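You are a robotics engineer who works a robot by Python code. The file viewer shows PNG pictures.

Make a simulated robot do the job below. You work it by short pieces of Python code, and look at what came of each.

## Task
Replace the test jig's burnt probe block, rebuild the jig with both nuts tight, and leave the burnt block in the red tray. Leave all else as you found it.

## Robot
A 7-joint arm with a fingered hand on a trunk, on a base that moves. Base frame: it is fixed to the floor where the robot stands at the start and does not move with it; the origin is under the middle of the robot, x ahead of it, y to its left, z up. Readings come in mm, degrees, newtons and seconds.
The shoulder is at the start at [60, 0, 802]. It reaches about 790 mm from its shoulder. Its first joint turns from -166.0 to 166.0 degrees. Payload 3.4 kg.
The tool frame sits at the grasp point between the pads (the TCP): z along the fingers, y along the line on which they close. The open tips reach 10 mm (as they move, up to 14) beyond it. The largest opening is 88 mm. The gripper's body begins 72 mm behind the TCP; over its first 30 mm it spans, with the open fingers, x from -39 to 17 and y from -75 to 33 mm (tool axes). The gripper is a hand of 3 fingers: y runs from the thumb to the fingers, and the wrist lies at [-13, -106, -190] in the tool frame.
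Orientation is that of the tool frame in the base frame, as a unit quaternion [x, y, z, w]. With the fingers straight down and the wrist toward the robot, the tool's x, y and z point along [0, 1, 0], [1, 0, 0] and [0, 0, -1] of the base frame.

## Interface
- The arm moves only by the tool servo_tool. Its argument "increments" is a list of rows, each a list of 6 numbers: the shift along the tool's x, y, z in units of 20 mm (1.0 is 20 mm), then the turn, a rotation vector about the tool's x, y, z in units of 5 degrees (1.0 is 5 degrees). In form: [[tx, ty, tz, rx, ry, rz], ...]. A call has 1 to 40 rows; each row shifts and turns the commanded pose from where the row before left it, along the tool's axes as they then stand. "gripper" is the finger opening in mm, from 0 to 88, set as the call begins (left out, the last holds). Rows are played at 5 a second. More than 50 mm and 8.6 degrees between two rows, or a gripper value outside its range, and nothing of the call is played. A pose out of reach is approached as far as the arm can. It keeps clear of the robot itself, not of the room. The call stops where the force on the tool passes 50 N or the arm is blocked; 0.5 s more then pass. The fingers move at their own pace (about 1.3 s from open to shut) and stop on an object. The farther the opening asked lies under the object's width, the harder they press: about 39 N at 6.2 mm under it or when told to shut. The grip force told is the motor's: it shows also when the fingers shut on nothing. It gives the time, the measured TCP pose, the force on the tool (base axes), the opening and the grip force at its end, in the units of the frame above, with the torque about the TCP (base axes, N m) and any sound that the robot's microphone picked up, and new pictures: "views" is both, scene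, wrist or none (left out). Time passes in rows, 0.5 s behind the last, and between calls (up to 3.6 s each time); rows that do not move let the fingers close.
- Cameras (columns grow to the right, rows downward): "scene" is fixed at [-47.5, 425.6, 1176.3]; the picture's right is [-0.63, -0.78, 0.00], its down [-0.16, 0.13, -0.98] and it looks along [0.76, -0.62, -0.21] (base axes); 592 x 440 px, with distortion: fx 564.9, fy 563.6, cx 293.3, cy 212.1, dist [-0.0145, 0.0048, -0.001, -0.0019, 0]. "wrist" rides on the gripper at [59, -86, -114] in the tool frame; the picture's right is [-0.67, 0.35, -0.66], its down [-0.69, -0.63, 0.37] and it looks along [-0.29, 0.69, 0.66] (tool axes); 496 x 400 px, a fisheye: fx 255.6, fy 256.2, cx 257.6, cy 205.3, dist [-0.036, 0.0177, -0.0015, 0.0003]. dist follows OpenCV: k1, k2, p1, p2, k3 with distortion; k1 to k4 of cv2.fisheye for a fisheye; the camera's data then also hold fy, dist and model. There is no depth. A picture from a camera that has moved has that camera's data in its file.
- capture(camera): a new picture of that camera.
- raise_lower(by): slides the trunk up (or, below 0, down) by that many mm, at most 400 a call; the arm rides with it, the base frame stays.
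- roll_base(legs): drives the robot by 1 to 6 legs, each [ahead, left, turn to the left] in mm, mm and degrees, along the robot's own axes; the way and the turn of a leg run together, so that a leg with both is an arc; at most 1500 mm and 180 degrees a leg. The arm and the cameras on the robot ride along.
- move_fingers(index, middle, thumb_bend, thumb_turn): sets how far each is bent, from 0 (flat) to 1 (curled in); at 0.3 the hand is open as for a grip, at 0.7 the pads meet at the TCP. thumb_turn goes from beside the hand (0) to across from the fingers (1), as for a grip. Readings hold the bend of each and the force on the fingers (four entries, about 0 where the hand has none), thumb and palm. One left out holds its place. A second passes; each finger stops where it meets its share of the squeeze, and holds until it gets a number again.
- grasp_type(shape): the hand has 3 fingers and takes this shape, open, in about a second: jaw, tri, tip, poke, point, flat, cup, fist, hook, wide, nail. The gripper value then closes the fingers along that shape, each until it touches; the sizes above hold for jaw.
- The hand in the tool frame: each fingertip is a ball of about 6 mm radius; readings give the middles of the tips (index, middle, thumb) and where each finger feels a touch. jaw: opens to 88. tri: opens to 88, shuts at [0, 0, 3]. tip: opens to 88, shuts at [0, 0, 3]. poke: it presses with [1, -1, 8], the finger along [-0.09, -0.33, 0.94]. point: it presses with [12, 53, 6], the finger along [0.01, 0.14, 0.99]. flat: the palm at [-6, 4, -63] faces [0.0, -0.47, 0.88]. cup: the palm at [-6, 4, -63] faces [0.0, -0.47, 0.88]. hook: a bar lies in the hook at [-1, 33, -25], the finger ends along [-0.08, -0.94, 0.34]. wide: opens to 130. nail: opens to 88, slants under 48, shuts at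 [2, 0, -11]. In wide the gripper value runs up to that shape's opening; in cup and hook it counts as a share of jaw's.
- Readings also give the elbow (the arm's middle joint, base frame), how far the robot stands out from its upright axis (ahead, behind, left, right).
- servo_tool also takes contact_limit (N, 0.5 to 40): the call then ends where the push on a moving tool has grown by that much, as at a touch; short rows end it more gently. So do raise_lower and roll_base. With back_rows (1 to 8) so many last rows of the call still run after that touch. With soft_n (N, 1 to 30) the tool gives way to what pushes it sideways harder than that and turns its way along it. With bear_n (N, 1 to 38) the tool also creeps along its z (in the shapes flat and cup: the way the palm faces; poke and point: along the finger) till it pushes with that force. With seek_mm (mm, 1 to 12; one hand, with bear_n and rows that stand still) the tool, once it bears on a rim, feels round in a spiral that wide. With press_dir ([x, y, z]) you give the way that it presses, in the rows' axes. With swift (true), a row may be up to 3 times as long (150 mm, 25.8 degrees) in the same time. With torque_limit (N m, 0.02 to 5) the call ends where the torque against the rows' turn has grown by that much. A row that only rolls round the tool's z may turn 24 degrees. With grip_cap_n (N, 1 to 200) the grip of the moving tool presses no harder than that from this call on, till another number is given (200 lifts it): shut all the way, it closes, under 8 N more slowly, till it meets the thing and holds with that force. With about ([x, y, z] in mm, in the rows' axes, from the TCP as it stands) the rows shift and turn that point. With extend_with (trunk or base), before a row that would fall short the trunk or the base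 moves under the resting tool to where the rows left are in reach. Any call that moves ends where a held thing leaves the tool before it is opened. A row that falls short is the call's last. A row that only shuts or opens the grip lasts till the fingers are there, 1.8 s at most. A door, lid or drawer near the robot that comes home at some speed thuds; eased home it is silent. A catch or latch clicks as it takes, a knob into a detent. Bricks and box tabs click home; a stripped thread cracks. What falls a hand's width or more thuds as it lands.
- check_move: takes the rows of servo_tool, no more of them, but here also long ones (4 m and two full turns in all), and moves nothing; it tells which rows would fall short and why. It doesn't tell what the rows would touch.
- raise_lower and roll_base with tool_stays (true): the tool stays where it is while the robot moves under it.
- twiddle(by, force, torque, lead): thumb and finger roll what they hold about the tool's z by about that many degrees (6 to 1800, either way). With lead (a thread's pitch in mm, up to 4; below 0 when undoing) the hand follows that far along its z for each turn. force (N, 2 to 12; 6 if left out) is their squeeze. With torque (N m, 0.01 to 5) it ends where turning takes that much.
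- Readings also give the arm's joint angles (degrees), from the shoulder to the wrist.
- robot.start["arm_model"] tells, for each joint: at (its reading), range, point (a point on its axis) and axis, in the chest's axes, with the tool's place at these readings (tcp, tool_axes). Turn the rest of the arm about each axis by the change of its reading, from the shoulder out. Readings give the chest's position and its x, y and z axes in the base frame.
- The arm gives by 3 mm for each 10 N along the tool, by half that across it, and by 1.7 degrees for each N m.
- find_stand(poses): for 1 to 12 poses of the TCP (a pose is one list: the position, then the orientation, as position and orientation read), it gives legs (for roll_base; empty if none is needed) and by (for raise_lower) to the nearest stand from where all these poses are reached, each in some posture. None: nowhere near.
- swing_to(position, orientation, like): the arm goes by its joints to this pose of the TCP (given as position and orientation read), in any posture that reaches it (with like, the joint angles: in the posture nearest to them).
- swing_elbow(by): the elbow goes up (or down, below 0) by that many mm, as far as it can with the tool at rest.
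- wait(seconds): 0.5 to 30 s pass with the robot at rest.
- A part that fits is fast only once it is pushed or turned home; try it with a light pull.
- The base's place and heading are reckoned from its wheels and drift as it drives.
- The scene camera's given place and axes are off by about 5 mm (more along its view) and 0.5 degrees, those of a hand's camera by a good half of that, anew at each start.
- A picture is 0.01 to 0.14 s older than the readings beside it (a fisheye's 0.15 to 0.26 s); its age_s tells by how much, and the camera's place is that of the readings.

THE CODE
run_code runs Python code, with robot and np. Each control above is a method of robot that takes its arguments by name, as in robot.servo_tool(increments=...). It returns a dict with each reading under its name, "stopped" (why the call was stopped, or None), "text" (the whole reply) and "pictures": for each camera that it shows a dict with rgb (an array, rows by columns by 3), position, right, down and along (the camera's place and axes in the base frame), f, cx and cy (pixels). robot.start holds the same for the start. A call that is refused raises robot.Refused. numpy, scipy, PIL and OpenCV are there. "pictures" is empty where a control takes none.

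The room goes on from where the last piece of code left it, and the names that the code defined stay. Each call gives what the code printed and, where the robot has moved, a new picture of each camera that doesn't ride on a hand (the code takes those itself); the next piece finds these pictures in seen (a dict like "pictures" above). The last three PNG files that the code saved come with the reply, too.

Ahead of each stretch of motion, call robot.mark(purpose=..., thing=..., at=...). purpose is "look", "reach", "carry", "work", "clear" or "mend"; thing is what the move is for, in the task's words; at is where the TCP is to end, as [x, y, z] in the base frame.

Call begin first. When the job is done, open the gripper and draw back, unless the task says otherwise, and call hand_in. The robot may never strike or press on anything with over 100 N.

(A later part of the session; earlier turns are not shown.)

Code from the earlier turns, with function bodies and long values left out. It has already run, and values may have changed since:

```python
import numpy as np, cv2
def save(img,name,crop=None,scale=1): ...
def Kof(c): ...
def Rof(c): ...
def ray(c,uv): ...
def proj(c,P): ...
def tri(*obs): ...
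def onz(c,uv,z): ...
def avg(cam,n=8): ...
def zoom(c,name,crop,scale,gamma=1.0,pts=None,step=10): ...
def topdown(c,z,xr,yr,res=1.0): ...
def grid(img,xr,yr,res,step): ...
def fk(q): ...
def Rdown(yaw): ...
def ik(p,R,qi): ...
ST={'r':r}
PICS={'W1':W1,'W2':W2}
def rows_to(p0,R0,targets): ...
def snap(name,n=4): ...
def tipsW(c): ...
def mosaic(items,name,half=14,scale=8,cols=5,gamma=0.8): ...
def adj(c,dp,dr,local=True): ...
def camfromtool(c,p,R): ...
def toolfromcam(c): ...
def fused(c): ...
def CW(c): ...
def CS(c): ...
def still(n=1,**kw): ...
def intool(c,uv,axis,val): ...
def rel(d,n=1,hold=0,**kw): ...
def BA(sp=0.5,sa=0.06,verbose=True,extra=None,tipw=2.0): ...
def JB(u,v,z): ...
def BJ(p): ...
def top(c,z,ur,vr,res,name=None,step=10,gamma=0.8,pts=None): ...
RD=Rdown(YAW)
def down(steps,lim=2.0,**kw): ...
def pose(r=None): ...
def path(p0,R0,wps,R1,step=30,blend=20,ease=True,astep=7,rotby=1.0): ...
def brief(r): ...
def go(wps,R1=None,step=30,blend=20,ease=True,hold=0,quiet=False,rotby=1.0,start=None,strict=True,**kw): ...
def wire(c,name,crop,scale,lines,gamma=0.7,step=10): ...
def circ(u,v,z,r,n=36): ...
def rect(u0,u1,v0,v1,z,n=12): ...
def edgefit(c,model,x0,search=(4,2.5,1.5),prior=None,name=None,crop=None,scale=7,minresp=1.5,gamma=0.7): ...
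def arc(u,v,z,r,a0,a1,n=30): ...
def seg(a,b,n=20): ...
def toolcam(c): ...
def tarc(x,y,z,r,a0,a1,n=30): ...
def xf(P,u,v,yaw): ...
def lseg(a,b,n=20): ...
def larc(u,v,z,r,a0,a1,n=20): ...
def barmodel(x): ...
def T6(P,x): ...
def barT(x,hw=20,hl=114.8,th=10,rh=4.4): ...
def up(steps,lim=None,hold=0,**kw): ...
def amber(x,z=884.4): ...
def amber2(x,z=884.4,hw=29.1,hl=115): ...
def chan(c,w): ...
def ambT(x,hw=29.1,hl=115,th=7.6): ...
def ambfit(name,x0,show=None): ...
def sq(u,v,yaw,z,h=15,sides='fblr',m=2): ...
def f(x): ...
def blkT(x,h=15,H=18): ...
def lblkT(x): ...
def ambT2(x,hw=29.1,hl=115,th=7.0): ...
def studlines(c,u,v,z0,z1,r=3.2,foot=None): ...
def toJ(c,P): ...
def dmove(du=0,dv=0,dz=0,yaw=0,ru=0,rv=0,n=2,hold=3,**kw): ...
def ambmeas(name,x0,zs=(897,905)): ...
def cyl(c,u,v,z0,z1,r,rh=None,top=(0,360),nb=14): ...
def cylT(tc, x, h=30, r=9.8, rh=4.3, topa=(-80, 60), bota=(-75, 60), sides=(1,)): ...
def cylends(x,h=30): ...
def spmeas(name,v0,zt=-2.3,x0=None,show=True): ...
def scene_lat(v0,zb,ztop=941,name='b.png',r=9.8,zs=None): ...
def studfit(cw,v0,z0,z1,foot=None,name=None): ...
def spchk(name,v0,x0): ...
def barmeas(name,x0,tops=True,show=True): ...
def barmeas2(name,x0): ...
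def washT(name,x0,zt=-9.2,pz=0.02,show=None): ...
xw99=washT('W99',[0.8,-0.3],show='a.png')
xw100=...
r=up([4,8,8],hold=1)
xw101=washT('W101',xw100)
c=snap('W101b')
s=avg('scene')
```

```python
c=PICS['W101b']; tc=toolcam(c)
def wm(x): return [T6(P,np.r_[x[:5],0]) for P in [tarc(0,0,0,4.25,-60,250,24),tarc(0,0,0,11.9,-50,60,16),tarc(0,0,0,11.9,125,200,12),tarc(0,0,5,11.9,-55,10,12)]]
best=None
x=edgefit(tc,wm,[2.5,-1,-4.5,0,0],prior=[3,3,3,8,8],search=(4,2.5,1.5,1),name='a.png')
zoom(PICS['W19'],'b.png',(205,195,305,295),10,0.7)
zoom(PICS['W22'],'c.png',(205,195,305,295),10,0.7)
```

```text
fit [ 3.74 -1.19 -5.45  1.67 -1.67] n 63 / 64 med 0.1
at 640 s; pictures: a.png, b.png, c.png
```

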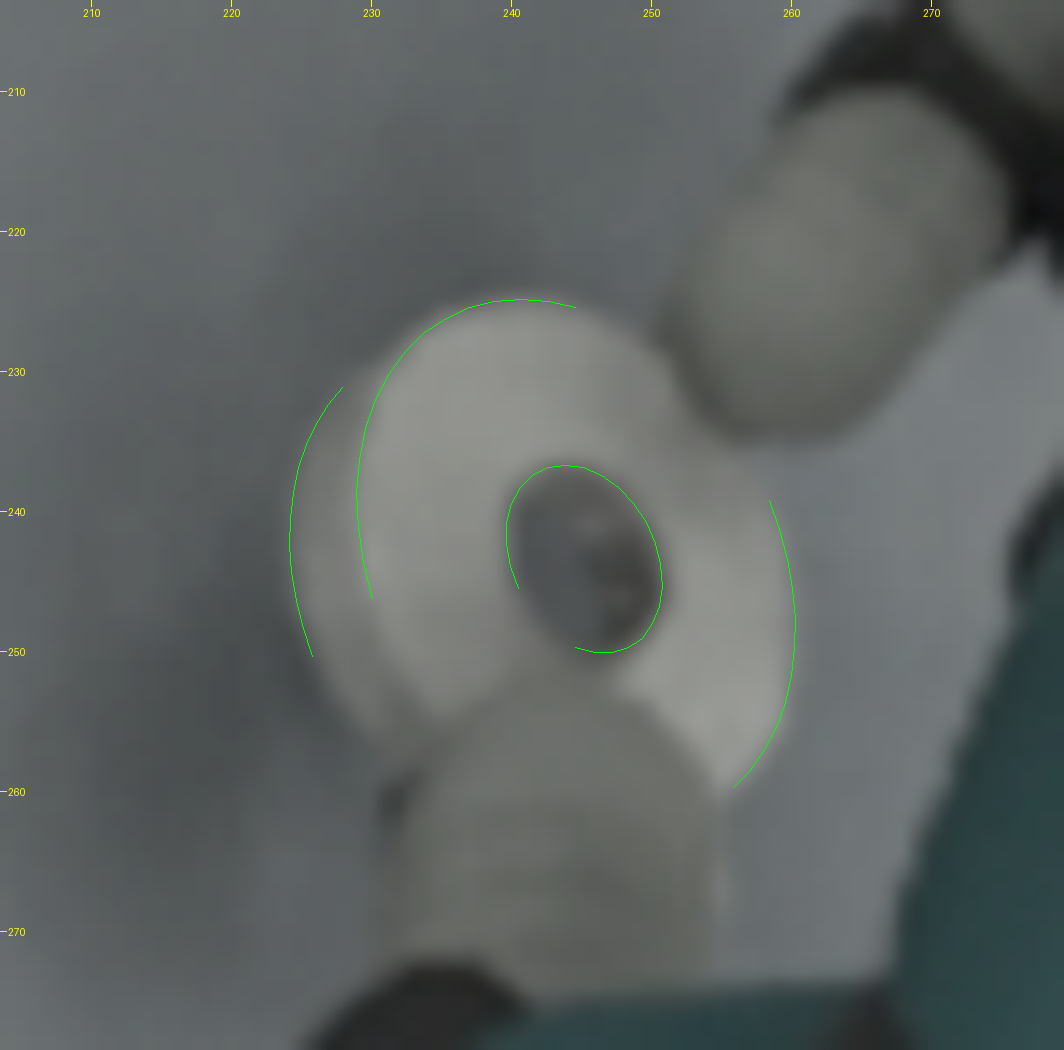

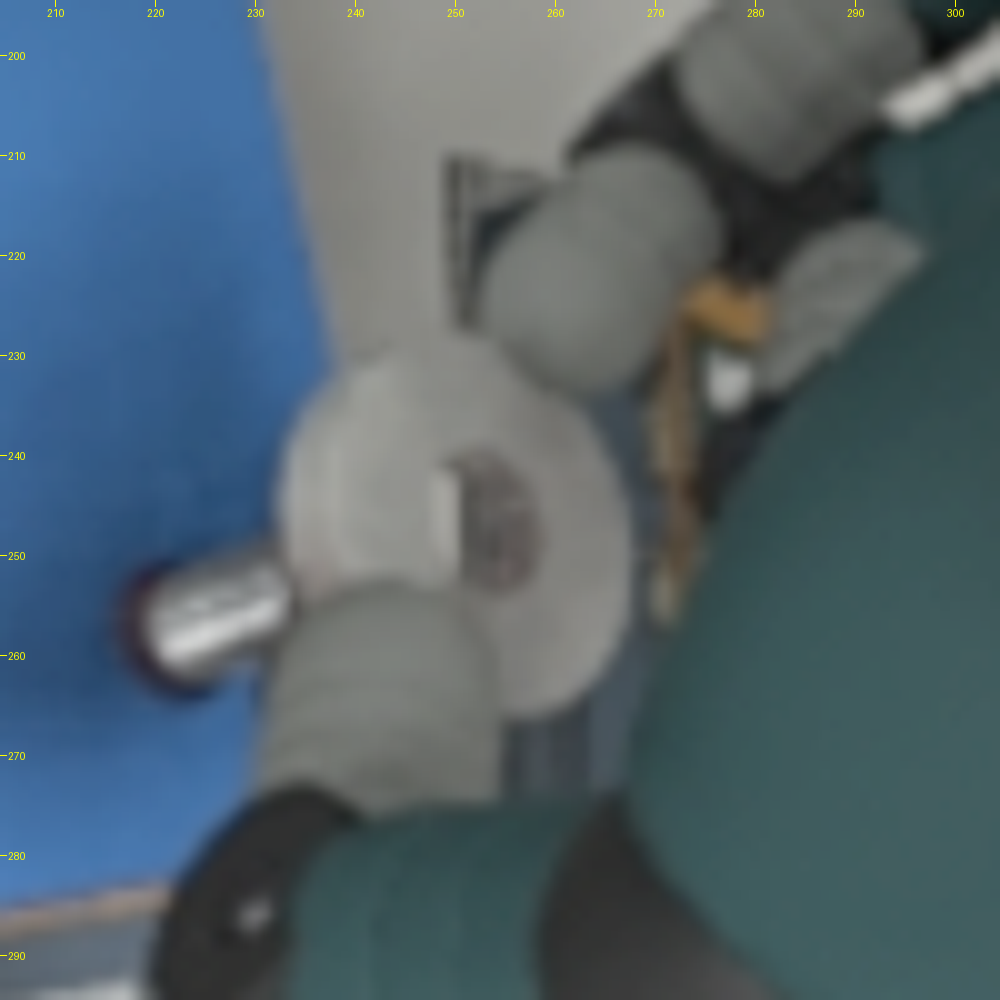

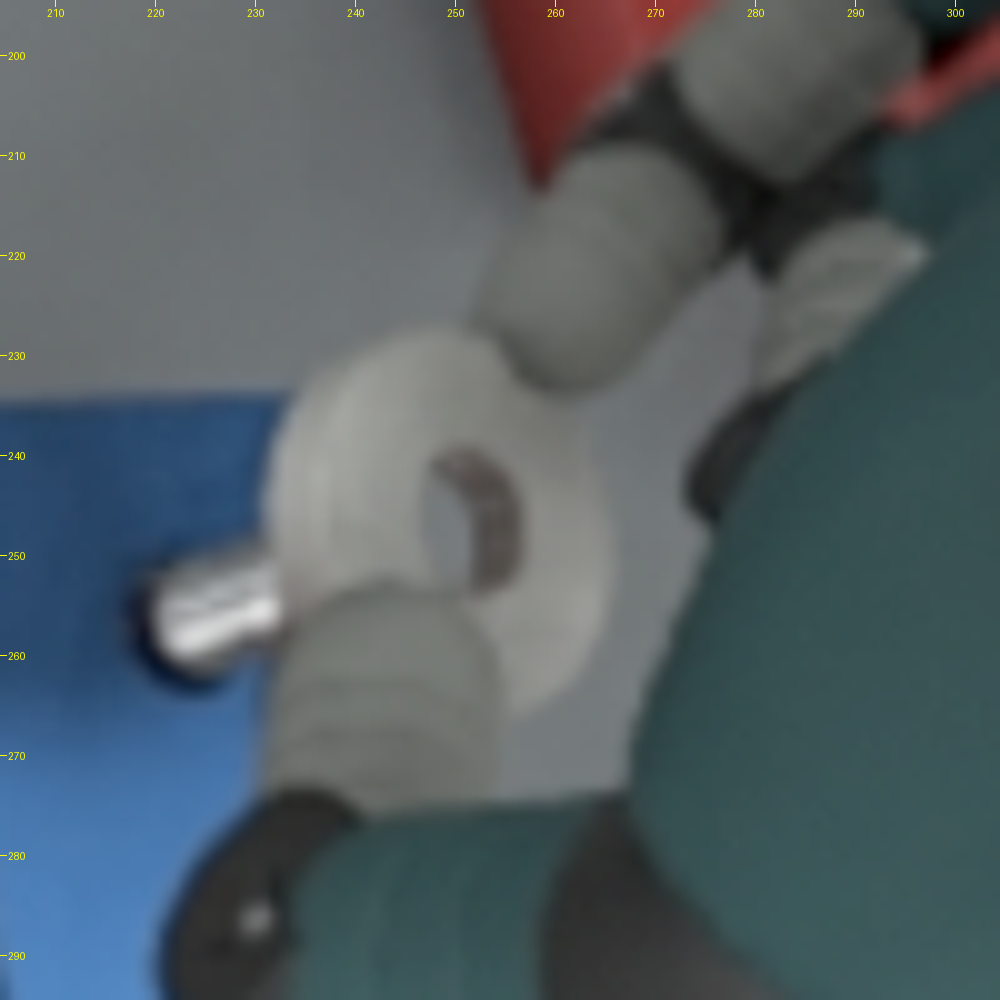

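```python
for k in ['W17','W18','W19','W22']:
    c=PICS[k]; tc=toolcam(c); print(k,BJ(c['pose'][0]),c['tips'].tolist())
    x=edgefit(tc,wm,[0,-1,-8.5,0,0],prior=[3,3,3,8,8],search=(4,2.5,1.5,1),name={'W18':'a.png','W19':'b.png','W22':'c.png'}.get(k))
```

```text
W17 [  0.4 -96.5 920.4] [[0.6, 20.8, -9.7], [-7.2, -3.3, -39.5], [1.0, -22.3, -11.7]]
   fit [ 0.98 -1.59 -9.97 -1.06  0.39] n 55 / 64 med 0.17
W18 [  0.4 -96.4 920.6] [[1.7, 15.0, -11.0], [-6.9, -3.7, -45.9], [2.5, -17.5, -10.5]]
   fit [-0.18 -1.83 -9.89 -0.54 -0.35] n 53 / 64 med 0.15
W19 [  1.1 -95.  950.5] [[2.0, 14.7, -10.2], [-6.9, -3.7, -45.9], [2.5, -17.5, -10.5]]
   fit [-0.77 -0.94 -8.   -2.13  0.09] n 57 / 64 med 0.17
W22 [ -0.5  98.5 948.5] [[1.7, 15.3, -10.5], [-7.1, -3.2, -44.7], [2.0, -16.6, -10.6]]
   fit [-0.29 -0.7  -6.95 -0.37  2.46] n 60 / 64 med 0.16
at 640 s; pictures: a.png, b.png, c.png
```

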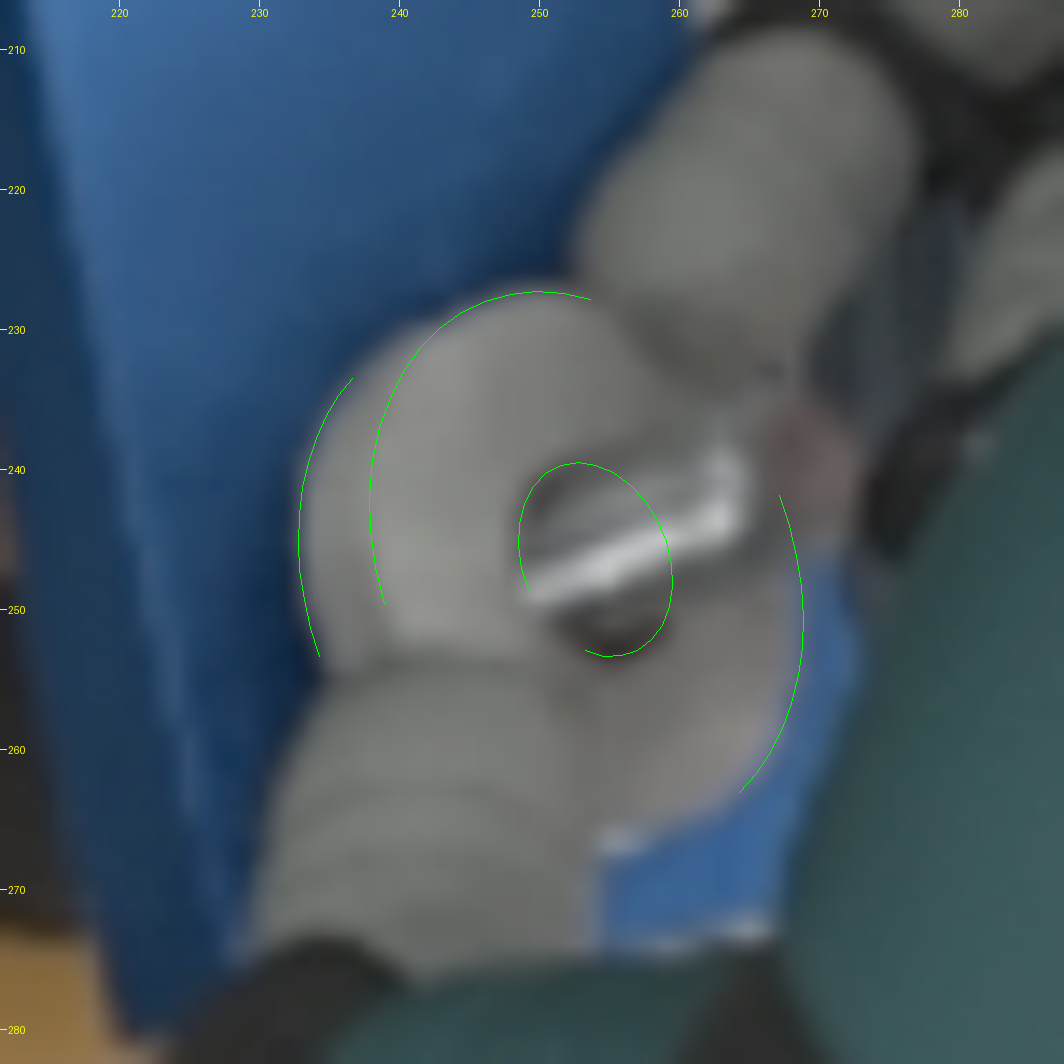

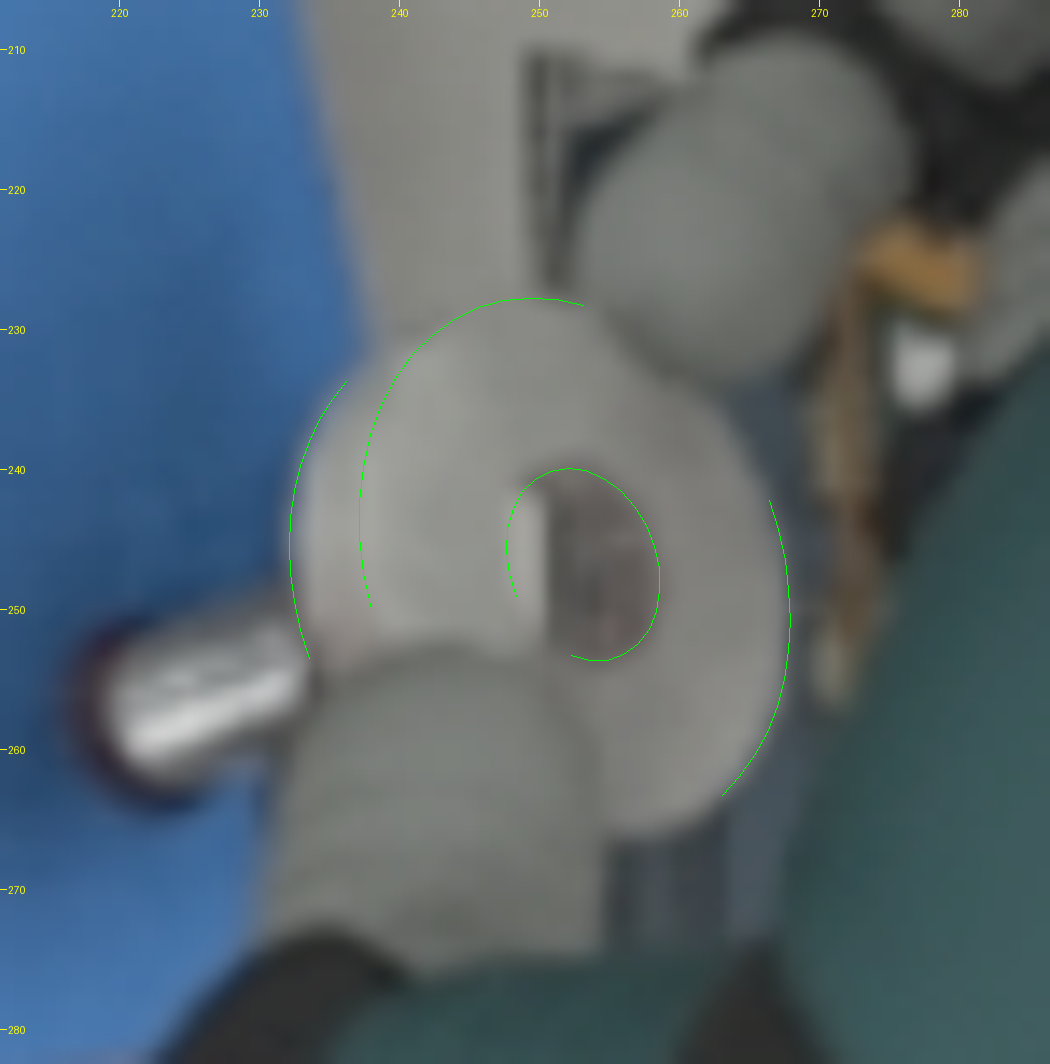

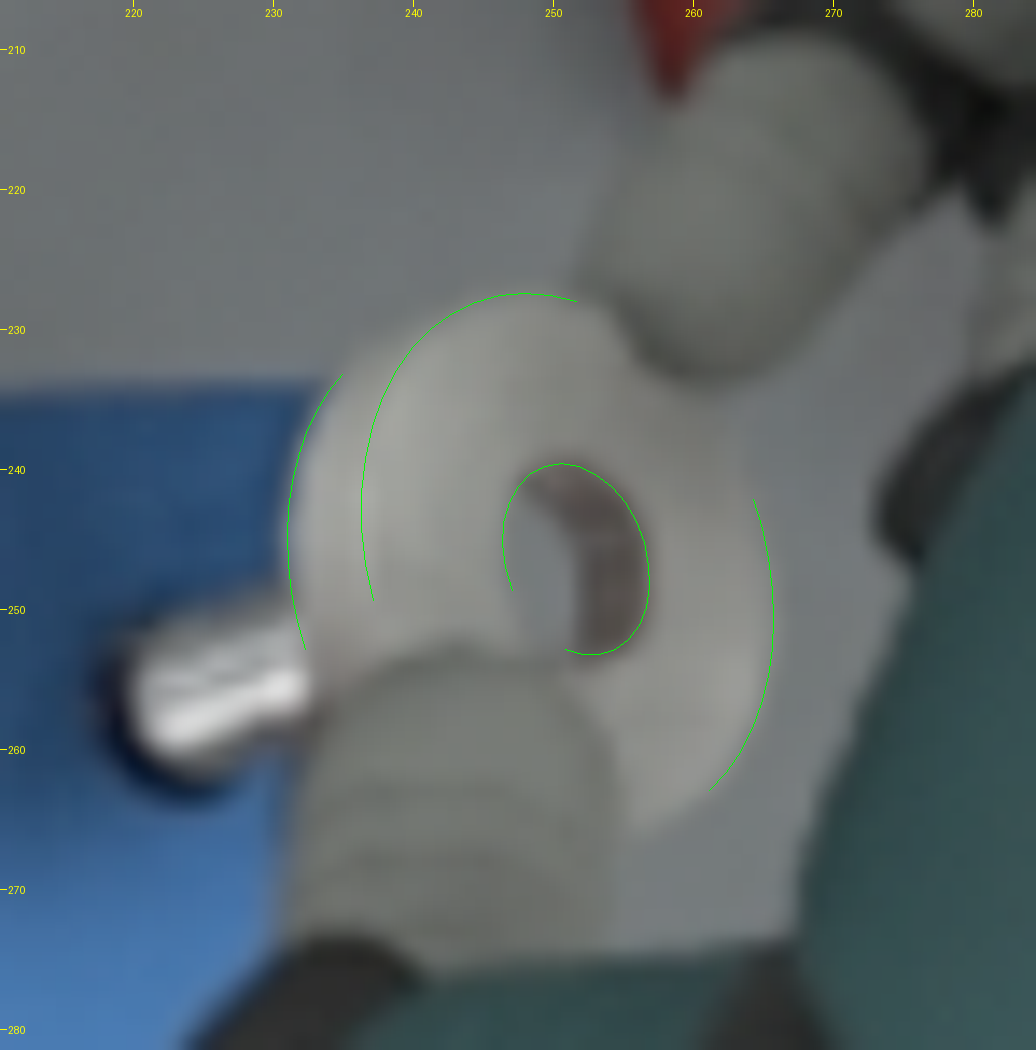

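```python
robot.mark(purpose='mend',thing='right washer',at=JB(-52,-303,816).tolist())
r=down([5,4,2,1.5,1,1,1],lim=1.2)
c=snap('W102'); tc=toolcam(c)
x=edgefit(tc,wm,[3.7,-1.2,-5.5,0,0],prior=[3,3,3,8,8],search=(4,2.5,1.5,1),name='a.png')
```

```text
stopped: None | t=641.9 position=[746.3, -268.0, 819.7] orientation=[0.643, 0.766, 0.0, -0.001] wrist_force=[-0.2, 0.0, 0.0] grip_width=16.6 grasp_force=5.0 finger forces=[4.2, 0.0, 0.0, 0.0, 4.1, 0.0] fingertips=[[2.0, 12.9, -10.0], [-8.0, -2.9, -48.2], [2.0, -16.8, -10.1]] joint angles=[33.6, 31.7, -24.9, 94.0, 60.4, 49.8, -92.1] J= [ -52.4 -308.2  819.7]
   >> touch: [[0.8, 9.9, -4.7], -, [0.3, -11.8, -4.9]]
   fit [ 3.81 -1.21 -5.62  2.33 -1.68] n 61 / 64 med 0.1
at 642 s; pictures: scene, a.png
```

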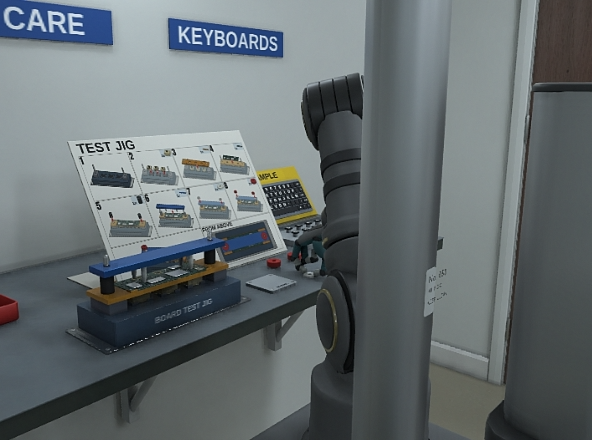

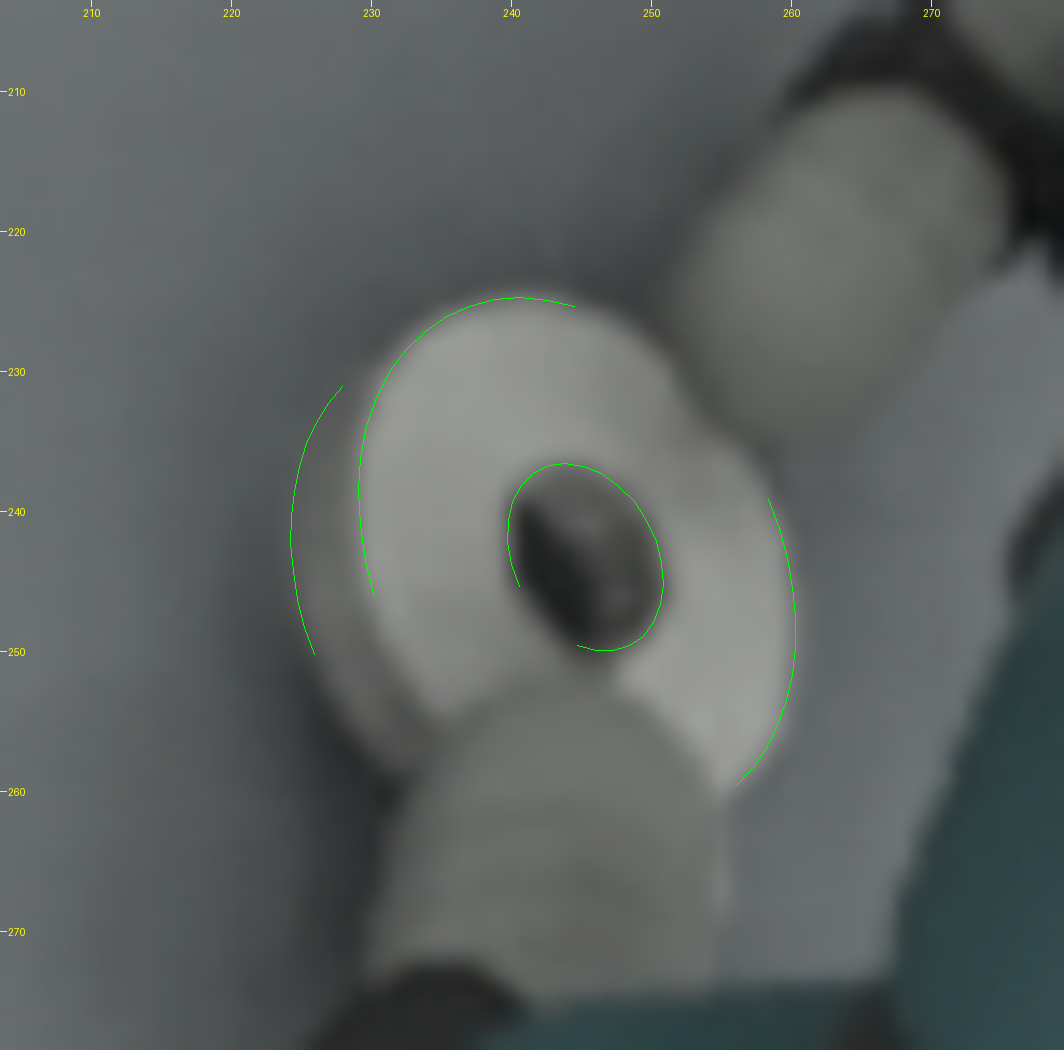

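```python
r=rel([0,0,0.6],1,hold=1)
r=still(1,gripper=31)
c=snap('W103'); tc=toolcam(c)
x=edgefit(tc,wm,[3.8,-1.2,-5.6,0,0],prior=[3,3,0.3,1,1],search=(4,2.5,1.5,1))
r=rel([x[0]+0.1,x[1]+0.7,1.0],2,hold=1)
r=down([1,1,1,1,0.7,0.7],lim=1.5)
r=still(2)
xw=washT('W104',[0,-0.5],show='a.png')
```

```text
stopped: None | t=642.6 position=[746.5, -268.3, 819.2] orientation=[0.643, 0.766, 0.0, 0.0] wrist_force=[0.0, -0.5, 1.7] grip_width=16.5 grasp_force=4.7 finger forces=[5.4, 0.1, 0.0, 0.0, 4.3, 0.0] fingertips=[[2.0, 12.9, -10.0], [-8.0, -2.9, -48.2], [2.0, -16.8, -10.1]] joint angles=[33.7, 31.8, -24.9, 94.0, 60.5, 49.8, -92.2] J= [ -52.2 -308.5  819.2]
   >> touch: [[2.5, 10.1, -5.2], -, [0.2, -11.3, -4.4]]
stopped: None | t=643.8 position=[746.6, -266.5, 818.8] orientation=[0.643, 0.766, 0.0, -0.001] wrist_force=[0.4, -1.0, -1.3] grip_width=30.4 grasp_force=0.1 finger forces=[0.0, 0.0, 0.0, 0.0, 0.0, 0.1] fingertips=[[0.7, 21.7, -9.9], [-7.4, -2.8, -41.5], [0.8, -21.8, -10.9]] joint angles=[33.7, 31.9, -24.9, 93.9, 60.5, 49.8, -92.2] J= [ -51.8 -306.8  818.8]
   >> mean force: [0.11, -0.12, 0.32]
   fit [ 3.81 -1.36 -5.67 -0.04 -0.12] n 57 / 64 med 0.1
stopped: None | t=644.6 position=[745.9, -262.8, 817.4] orientation=[0.643, 0.766, 0.0, 0.0] wrist_force=[-0.2, -1.1, -0.3] grip_width=30.3 grasp_force=0.0 finger forces=[0.0, 0.0, 0.1, 0.0, 0.0, 0.1] fingertips=[[0.7, 21.7, -9.9], [-8.0, -2.3, -40.8], [0.8, -21.8, -10.9]] joint angles=[33.3, 31.3, -24.7, 95.2, 60.7, 49.0, -92.6] J= [ -51.8 -303.   817.4]
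stopped: stopped in row 4: the force on the tool changed by as much as was asked; the commanded pose now lies on the row's line, as far along as the tool got | t=645.9 position=[745.6, -263.5, 815.2] orientation=[0.643, 0.766, 0.0, -0.001] wrist_force=[0.4, 0.1, 0.4] grip_width=30.3 grasp_force=0.1 finger forces=[0.6, 0.0, 0.0, 0.0, 0.0, 0.0] fingertips=[[1.0, 21.5, -9.9], [-8.0, -2.3, -40.8], [0.8, -21.8, -10.9]] joint angles=[33.6, 31.5, -24.6, 95.0, 60.8, 49.1, -92.8] J= [ -52.3 -303.6  815.2]
   >> touch: [[3.7, 18.3, -4.8], -, -]
stopped: None | t=646.6 position=[745.5, -263.5, 815.2] orientation=[0.643, 0.766, 0.0, -0.001] wrist_force=[-0.8, -0.7, -0.1] grip_width=30.4 grasp_force=0.1 finger forces=[0.5, 0.0, 0.0, 0.0, 0.0, 0.0] fingertips=[[1.0, 21.5, -9.9], [-8.0, -2.3, -40.8], [0.8, -21.8, -10.9]] joint angles=[33.6, 31.5, -24.6, 95.0, 60.8, 49.1, -92.8] J= [ -52.4 -303.6  815.2]
   >> mean force: [-0.08, 0.16, 0.67]
   >> touch: [[4.4, 18.9, -4.2], -, -]
   fit [ 0.9  -1.11 -9.2   0.12 -0.51] n 48 / 48 med 0.1
at 647 s; pictures: scene, a.png
```

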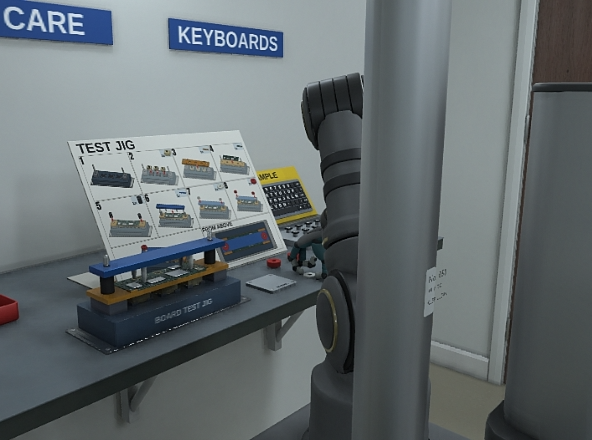

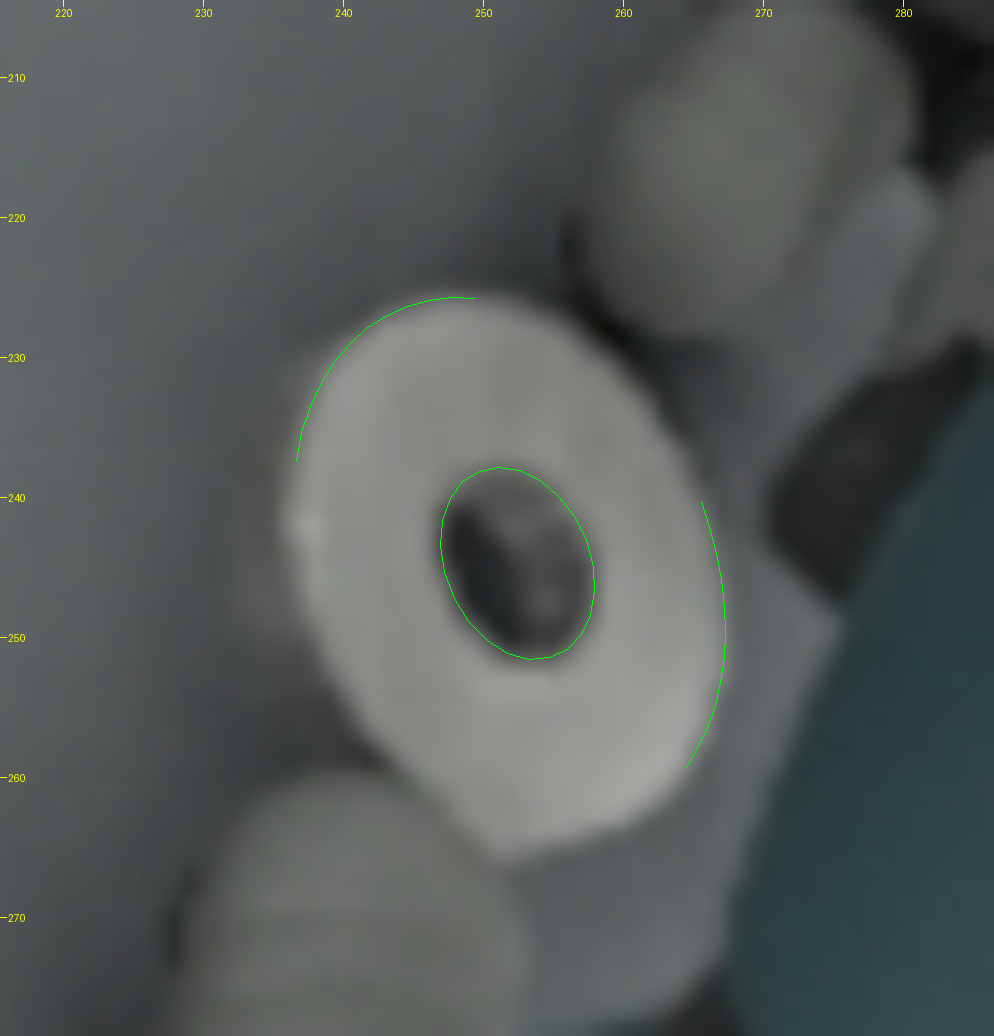

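```python
r=rel([1.6,-0.1,-0.2],1,hold=2)
xw=washT('W105',[-0.4,-1])
if xw[0]<0.2:
    r=still(3,gripper=0,grip_cap_n=5,bear_n=3)
    xw=washT('W106',xw,show='a.png')
    robot.mark(purpose='carry',thing='right washer',at=JB(1,-98,921).tolist())
    r=up([3,5,8],hold=2)
    c=snap('W107'); tc=toolcam(c)
    xw107=edgefit(tc,wm,[xw[0],xw[1],-8,0,0],prior=[3,3,3,8,8],search=(5,4,2.5,1.5,1),name='b.png')
```

```text
stopped: None | t=647.3 position=[745.5, -263.9, 816.8] orientation=[0.643, 0.766, 0.0, 0.0] wrist_force=[0.2, -0.1, 1.7] grip_width=31.0 grasp_force=0.1 finger forces=[0.5, 0.1, 0.0, 0.0, 0.0, 0.0] fingertips=[[1.9, 22.2, -10.1], [-8.0, -2.3, -40.8], [0.8, -21.8, -10.9]] joint angles=[33.5, 31.3, -24.6, 95.4, 60.8, 48.9, -92.9] J= [ -52.4 -304.   816.8]
   >> mean force: [-0.06, -0.45, 0.57]
   >> touch: [[4.1, 19.0, -3.9], -, -]
   fit [-0.33 -0.88 -9.2   0.76 -0.33] n 48 / 48 med 0.1
stopped: None | t=649.3 position=[744.3, -262.7, 815.5] orientation=[0.643, 0.766, 0.0, 0.0] wrist_force=[-0.9, -0.4, 3.2] grip_width=17.8 grasp_force=4.9 finger forces=[6.1, 0.0, 0.0, 0.0, 5.9, 0.1] fingertips=[[1.9, 13.9, -11.5], [-6.6, -2.7, -46.9], [2.3, -16.1, -10.9]] joint angles=[33.5, 31.3, -24.5, 95.5, 60.9, 48.8, -93.0] J= [ -53.4 -302.6  815.5]
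   >> mean force: [0.05, -0.8, 3.97]
   >> touch: [[0.7, 9.7, -7.6], -, [-0.1, -11.8, -6.8]]
   fit [-0.7  -1.26 -9.2   0.47 -0.69] n 48 / 48 med 0.1
stopped: None | t=650.4 position=[745.6, -261.7, 830.6] orientation=[0.643, 0.766, 0.0, 0.0] wrist_force=[0.3, -0.3, -0.1] grip_width=17.4 grasp_force=4.5 finger forces=[3.9, 0.1, 0.0, 0.0, 3.7, 0.0] fingertips=[[1.9, 14.5, -10.0], [-6.6, -2.7, -46.9], [1.8, -16.1, -11.1]] joint angles=[32.8, 29.6, -25.2, 95.0, 59.0, 50.0, -90.7] J= [ -51.9 -301.9  830.6]
   >> mean force: [-0.32, 0.12, -0.09]
   >> touch: [[-0.8, 9.7, -5.7], -, [-0.2, -11.9, -6.5]]
   fit [ -0.34  -1.11  -7.01   1.78 -13.7 ] n 61 / 64 med 0.1
at 650 s; pictures: scene, a.png, b.png
```

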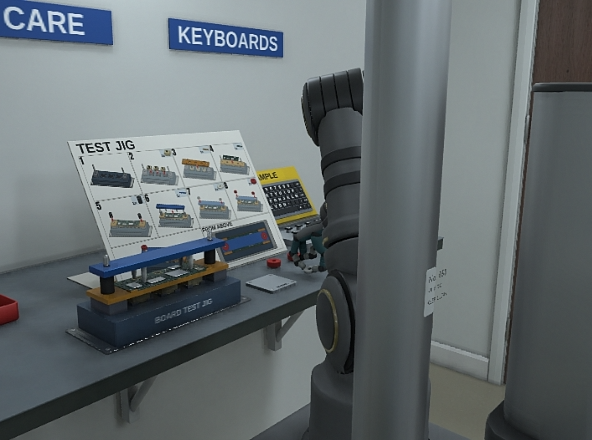

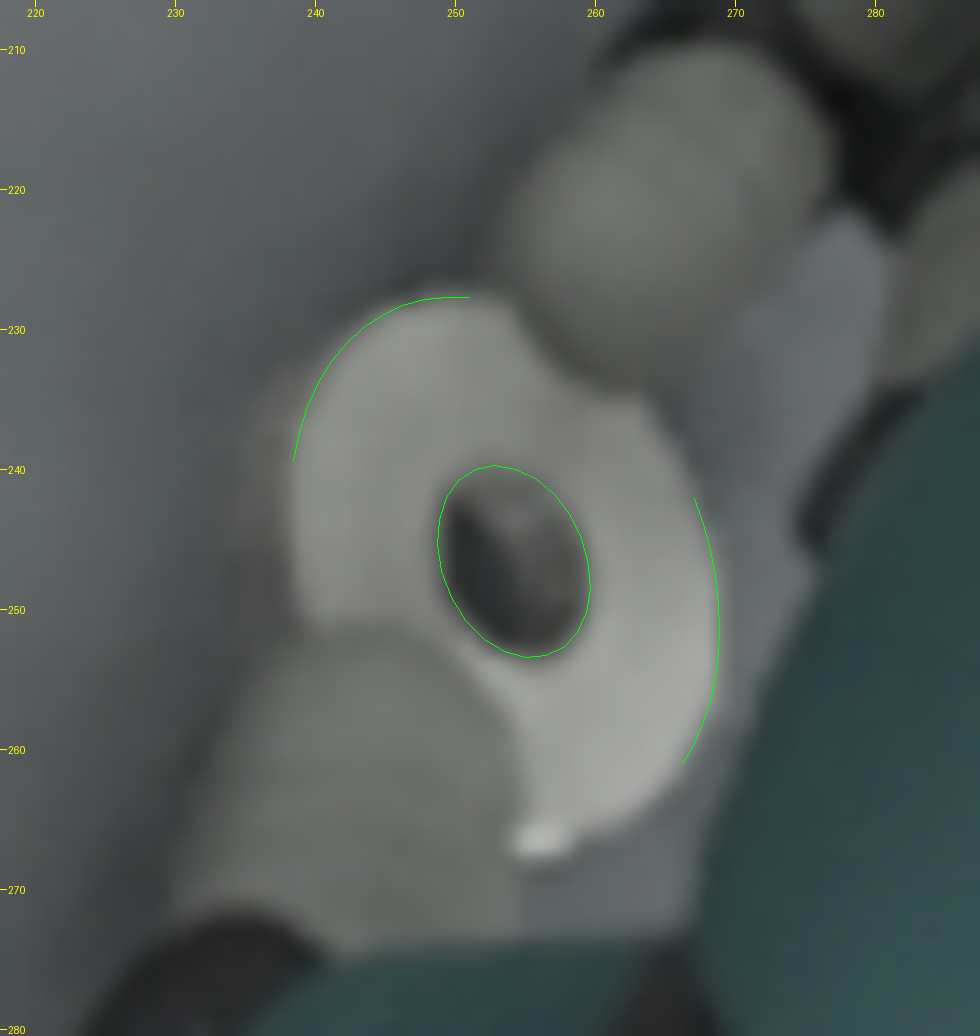

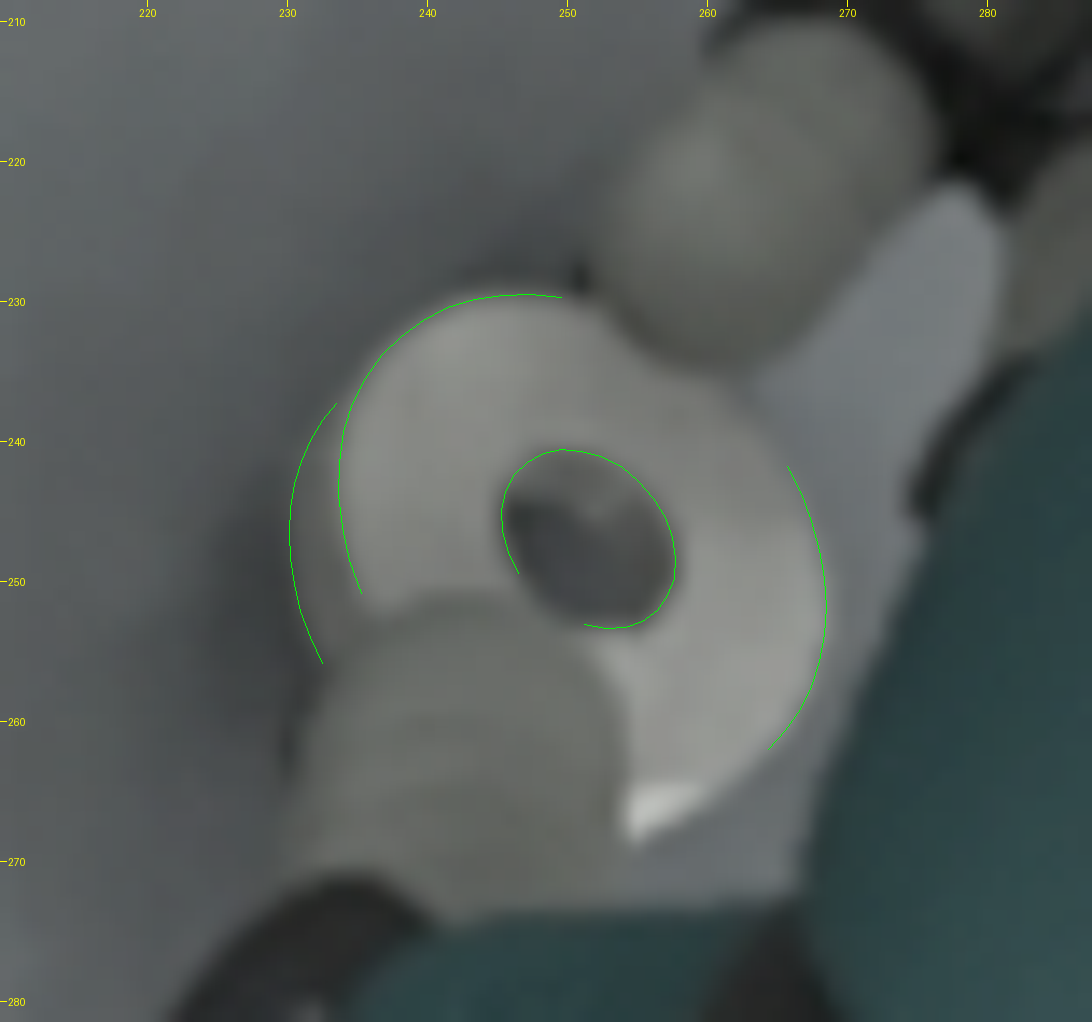

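```python
r=robot.wait(seconds=1.5); ST['r']=r; brief(r)
c=snap('W108'); tc=toolcam(c)
xw108=edgefit(tc,wm,xw107,prior=[3,3,3,8,8],search=(5,4,2.5,1.5,1),name='b.png')
```

```text
stopped: None | t=651.9 position=[745.5, -261.7, 830.5] orientation=[0.643, 0.766, 0.0, 0.0] wrist_force=[-0.2, 0.7, -0.1] grip_width=17.4 grasp_force=4.8 finger forces=[3.9, 0.0, 0.0, 0.0, 3.8, 0.1] fingertips=[[1.9, 14.5, -10.0], [-6.6, -2.7, -46.9], [1.8, -16.1, -11.1]] joint angles=[32.9, 29.7, -25.2, 95.0, 59.0, 50.0, -90.7] J= [ -52.  -301.8  830.5]
   >> mean force: [0.0, -0.09, -0.18]
   >> touch: [[-1.1, 10.2, -5.9], -, [-0.7, -12.2, -5.9]]
   fit [ -0.5   -0.87  -6.69   1.16 -14.05] n 60 / 64 med 0.11
at 652 s; pictures: scene, b.png
```

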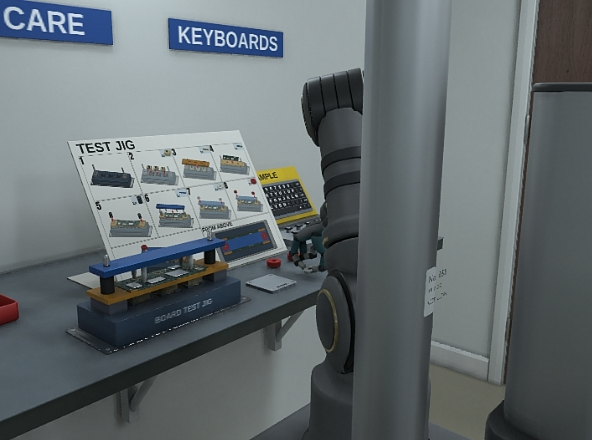

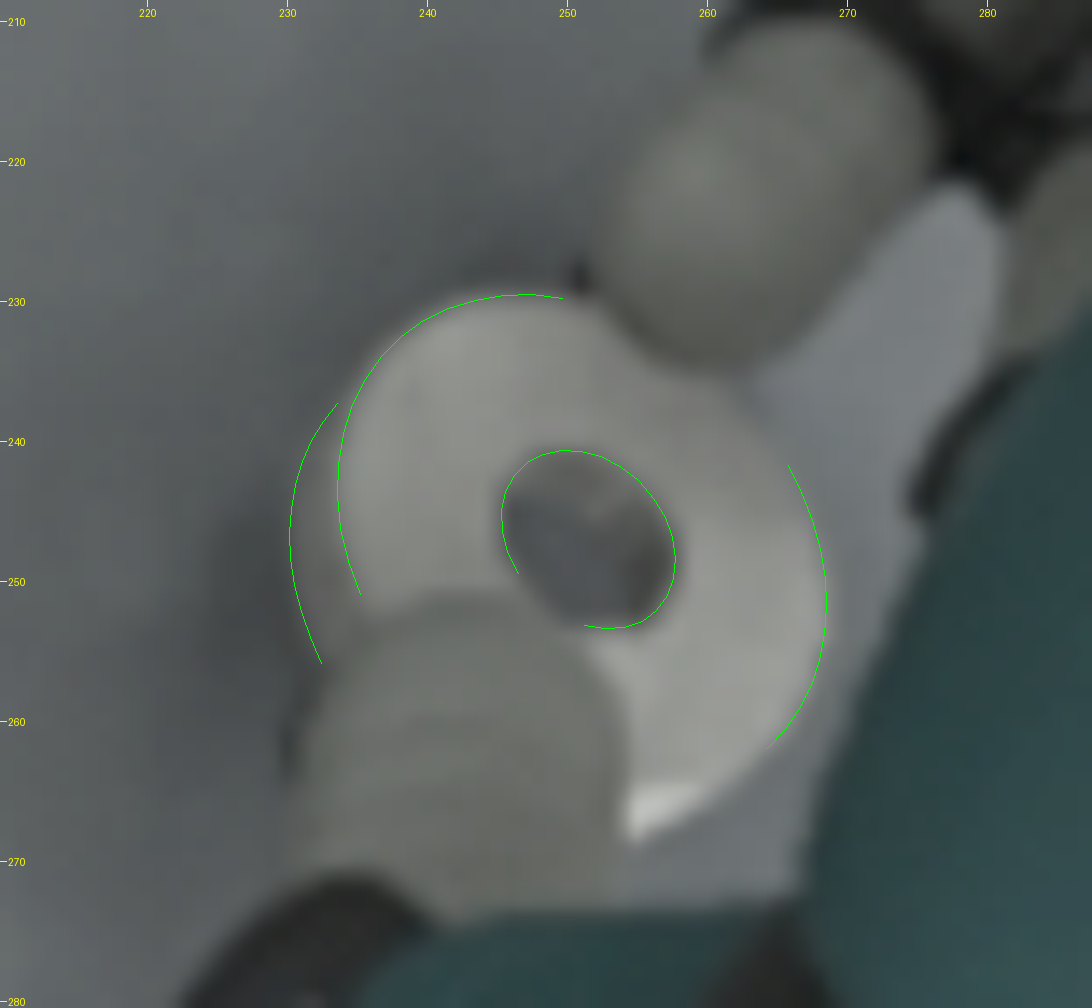

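```python
B=T6(np.array([[0,0,5.]]),np.r_[xw108,0])[0]; print(B)
tu,tv=0.2-B[1],-97.8-B[0]
r=go([JB(-45,-298,900),JB(-25,-230,978),JB(tu,tv,980),JB(tu,tv,963+B[2])],RD,step=22,blend=35,hold=5)
def wmeas(name,v0,x0,tops=True,pz=0.4):
    c=snap(name); cw=CW(c); tc=toolcam(c); p,R=fused(c)
    x=edgefit(tc,wm,x0,prior=[3,3,pz,8,8],search=(4,2.5,1.5,1))
    E=toJ(c,T6(np.array([[0,0,0],[0,0,5.]]),np.r_[x,0])); L=[P@R.T+p for P in wm(x)]
    print('washer',E.tolist(),'TCP',BJ(p))
    if tops:
        t=edgefit(cw,lambda x:[arc(x[0],x[1],943,x[2],0,360)],[0,v0,3.0],search=(4,2.5,1.5,1)); L.append(arc(t[0],t[1],943,t[2],0,360))
        print('washer bottom-stud',(E[1,:2]-t[:2]).round(2),'gap',round(E[1,2]-943,1))
    wire(cw,'a.png',(190,205,285,290),11,L)
    return x,E
xw109,E=wmeas('W109',-98,xw108)
s=avg('scene'); zoom(s,'b.png',(180,195,240,255),15,0.8)
```

```text
[-1.71375017 -0.96840393 -1.8357573 ]
stopped: None | t=656.6 position=[760.3, -48.9, 961.2] orientation=[0.64, 0.768, -0.001, 0.0] wrist_force=[0.0, -0.3, -0.6] grip_width=17.3 grasp_force=5.4 finger forces=[4.3, 0.0, 0.0, 0.0, 4.2, 0.1] fingertips=[[1.9, 14.5, -10.0], [-7.5, -2.4, -48.2], [1.8, -16.1, -11.1]] joint angles=[4.6, -0.8, -19.2, 106.7, 22.2, 42.1, -37.6] J= [ -0.4 -94.9 961.2]
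   >> mean force: [0.24, 0.2, -0.17]
   >> touch: [[-0.8, 10.1, -5.6], -, [-0.5, -12.5, -5.4]]
   err [-1.2  0.2  0. ] ang [-0.08  0.03  0.36] J [  0.  -95.7 961.2]
   fit [ -0.65  -1.06  -6.52  -1.24 -15.71] n 56 / 64 med 0.15
washer [[-1.02, -96.35, 967.73], [-0.91, -97.71, 962.92]] TCP [  0.  -95.7 961.2]
   fit [ -0.78 -96.81   3.01] n 30 / 30 med 0.1
washer bottom-stud [-0.13 -0.9 ] gap 19.9
at 657 s; pictures: scene, a.png, b.png
```

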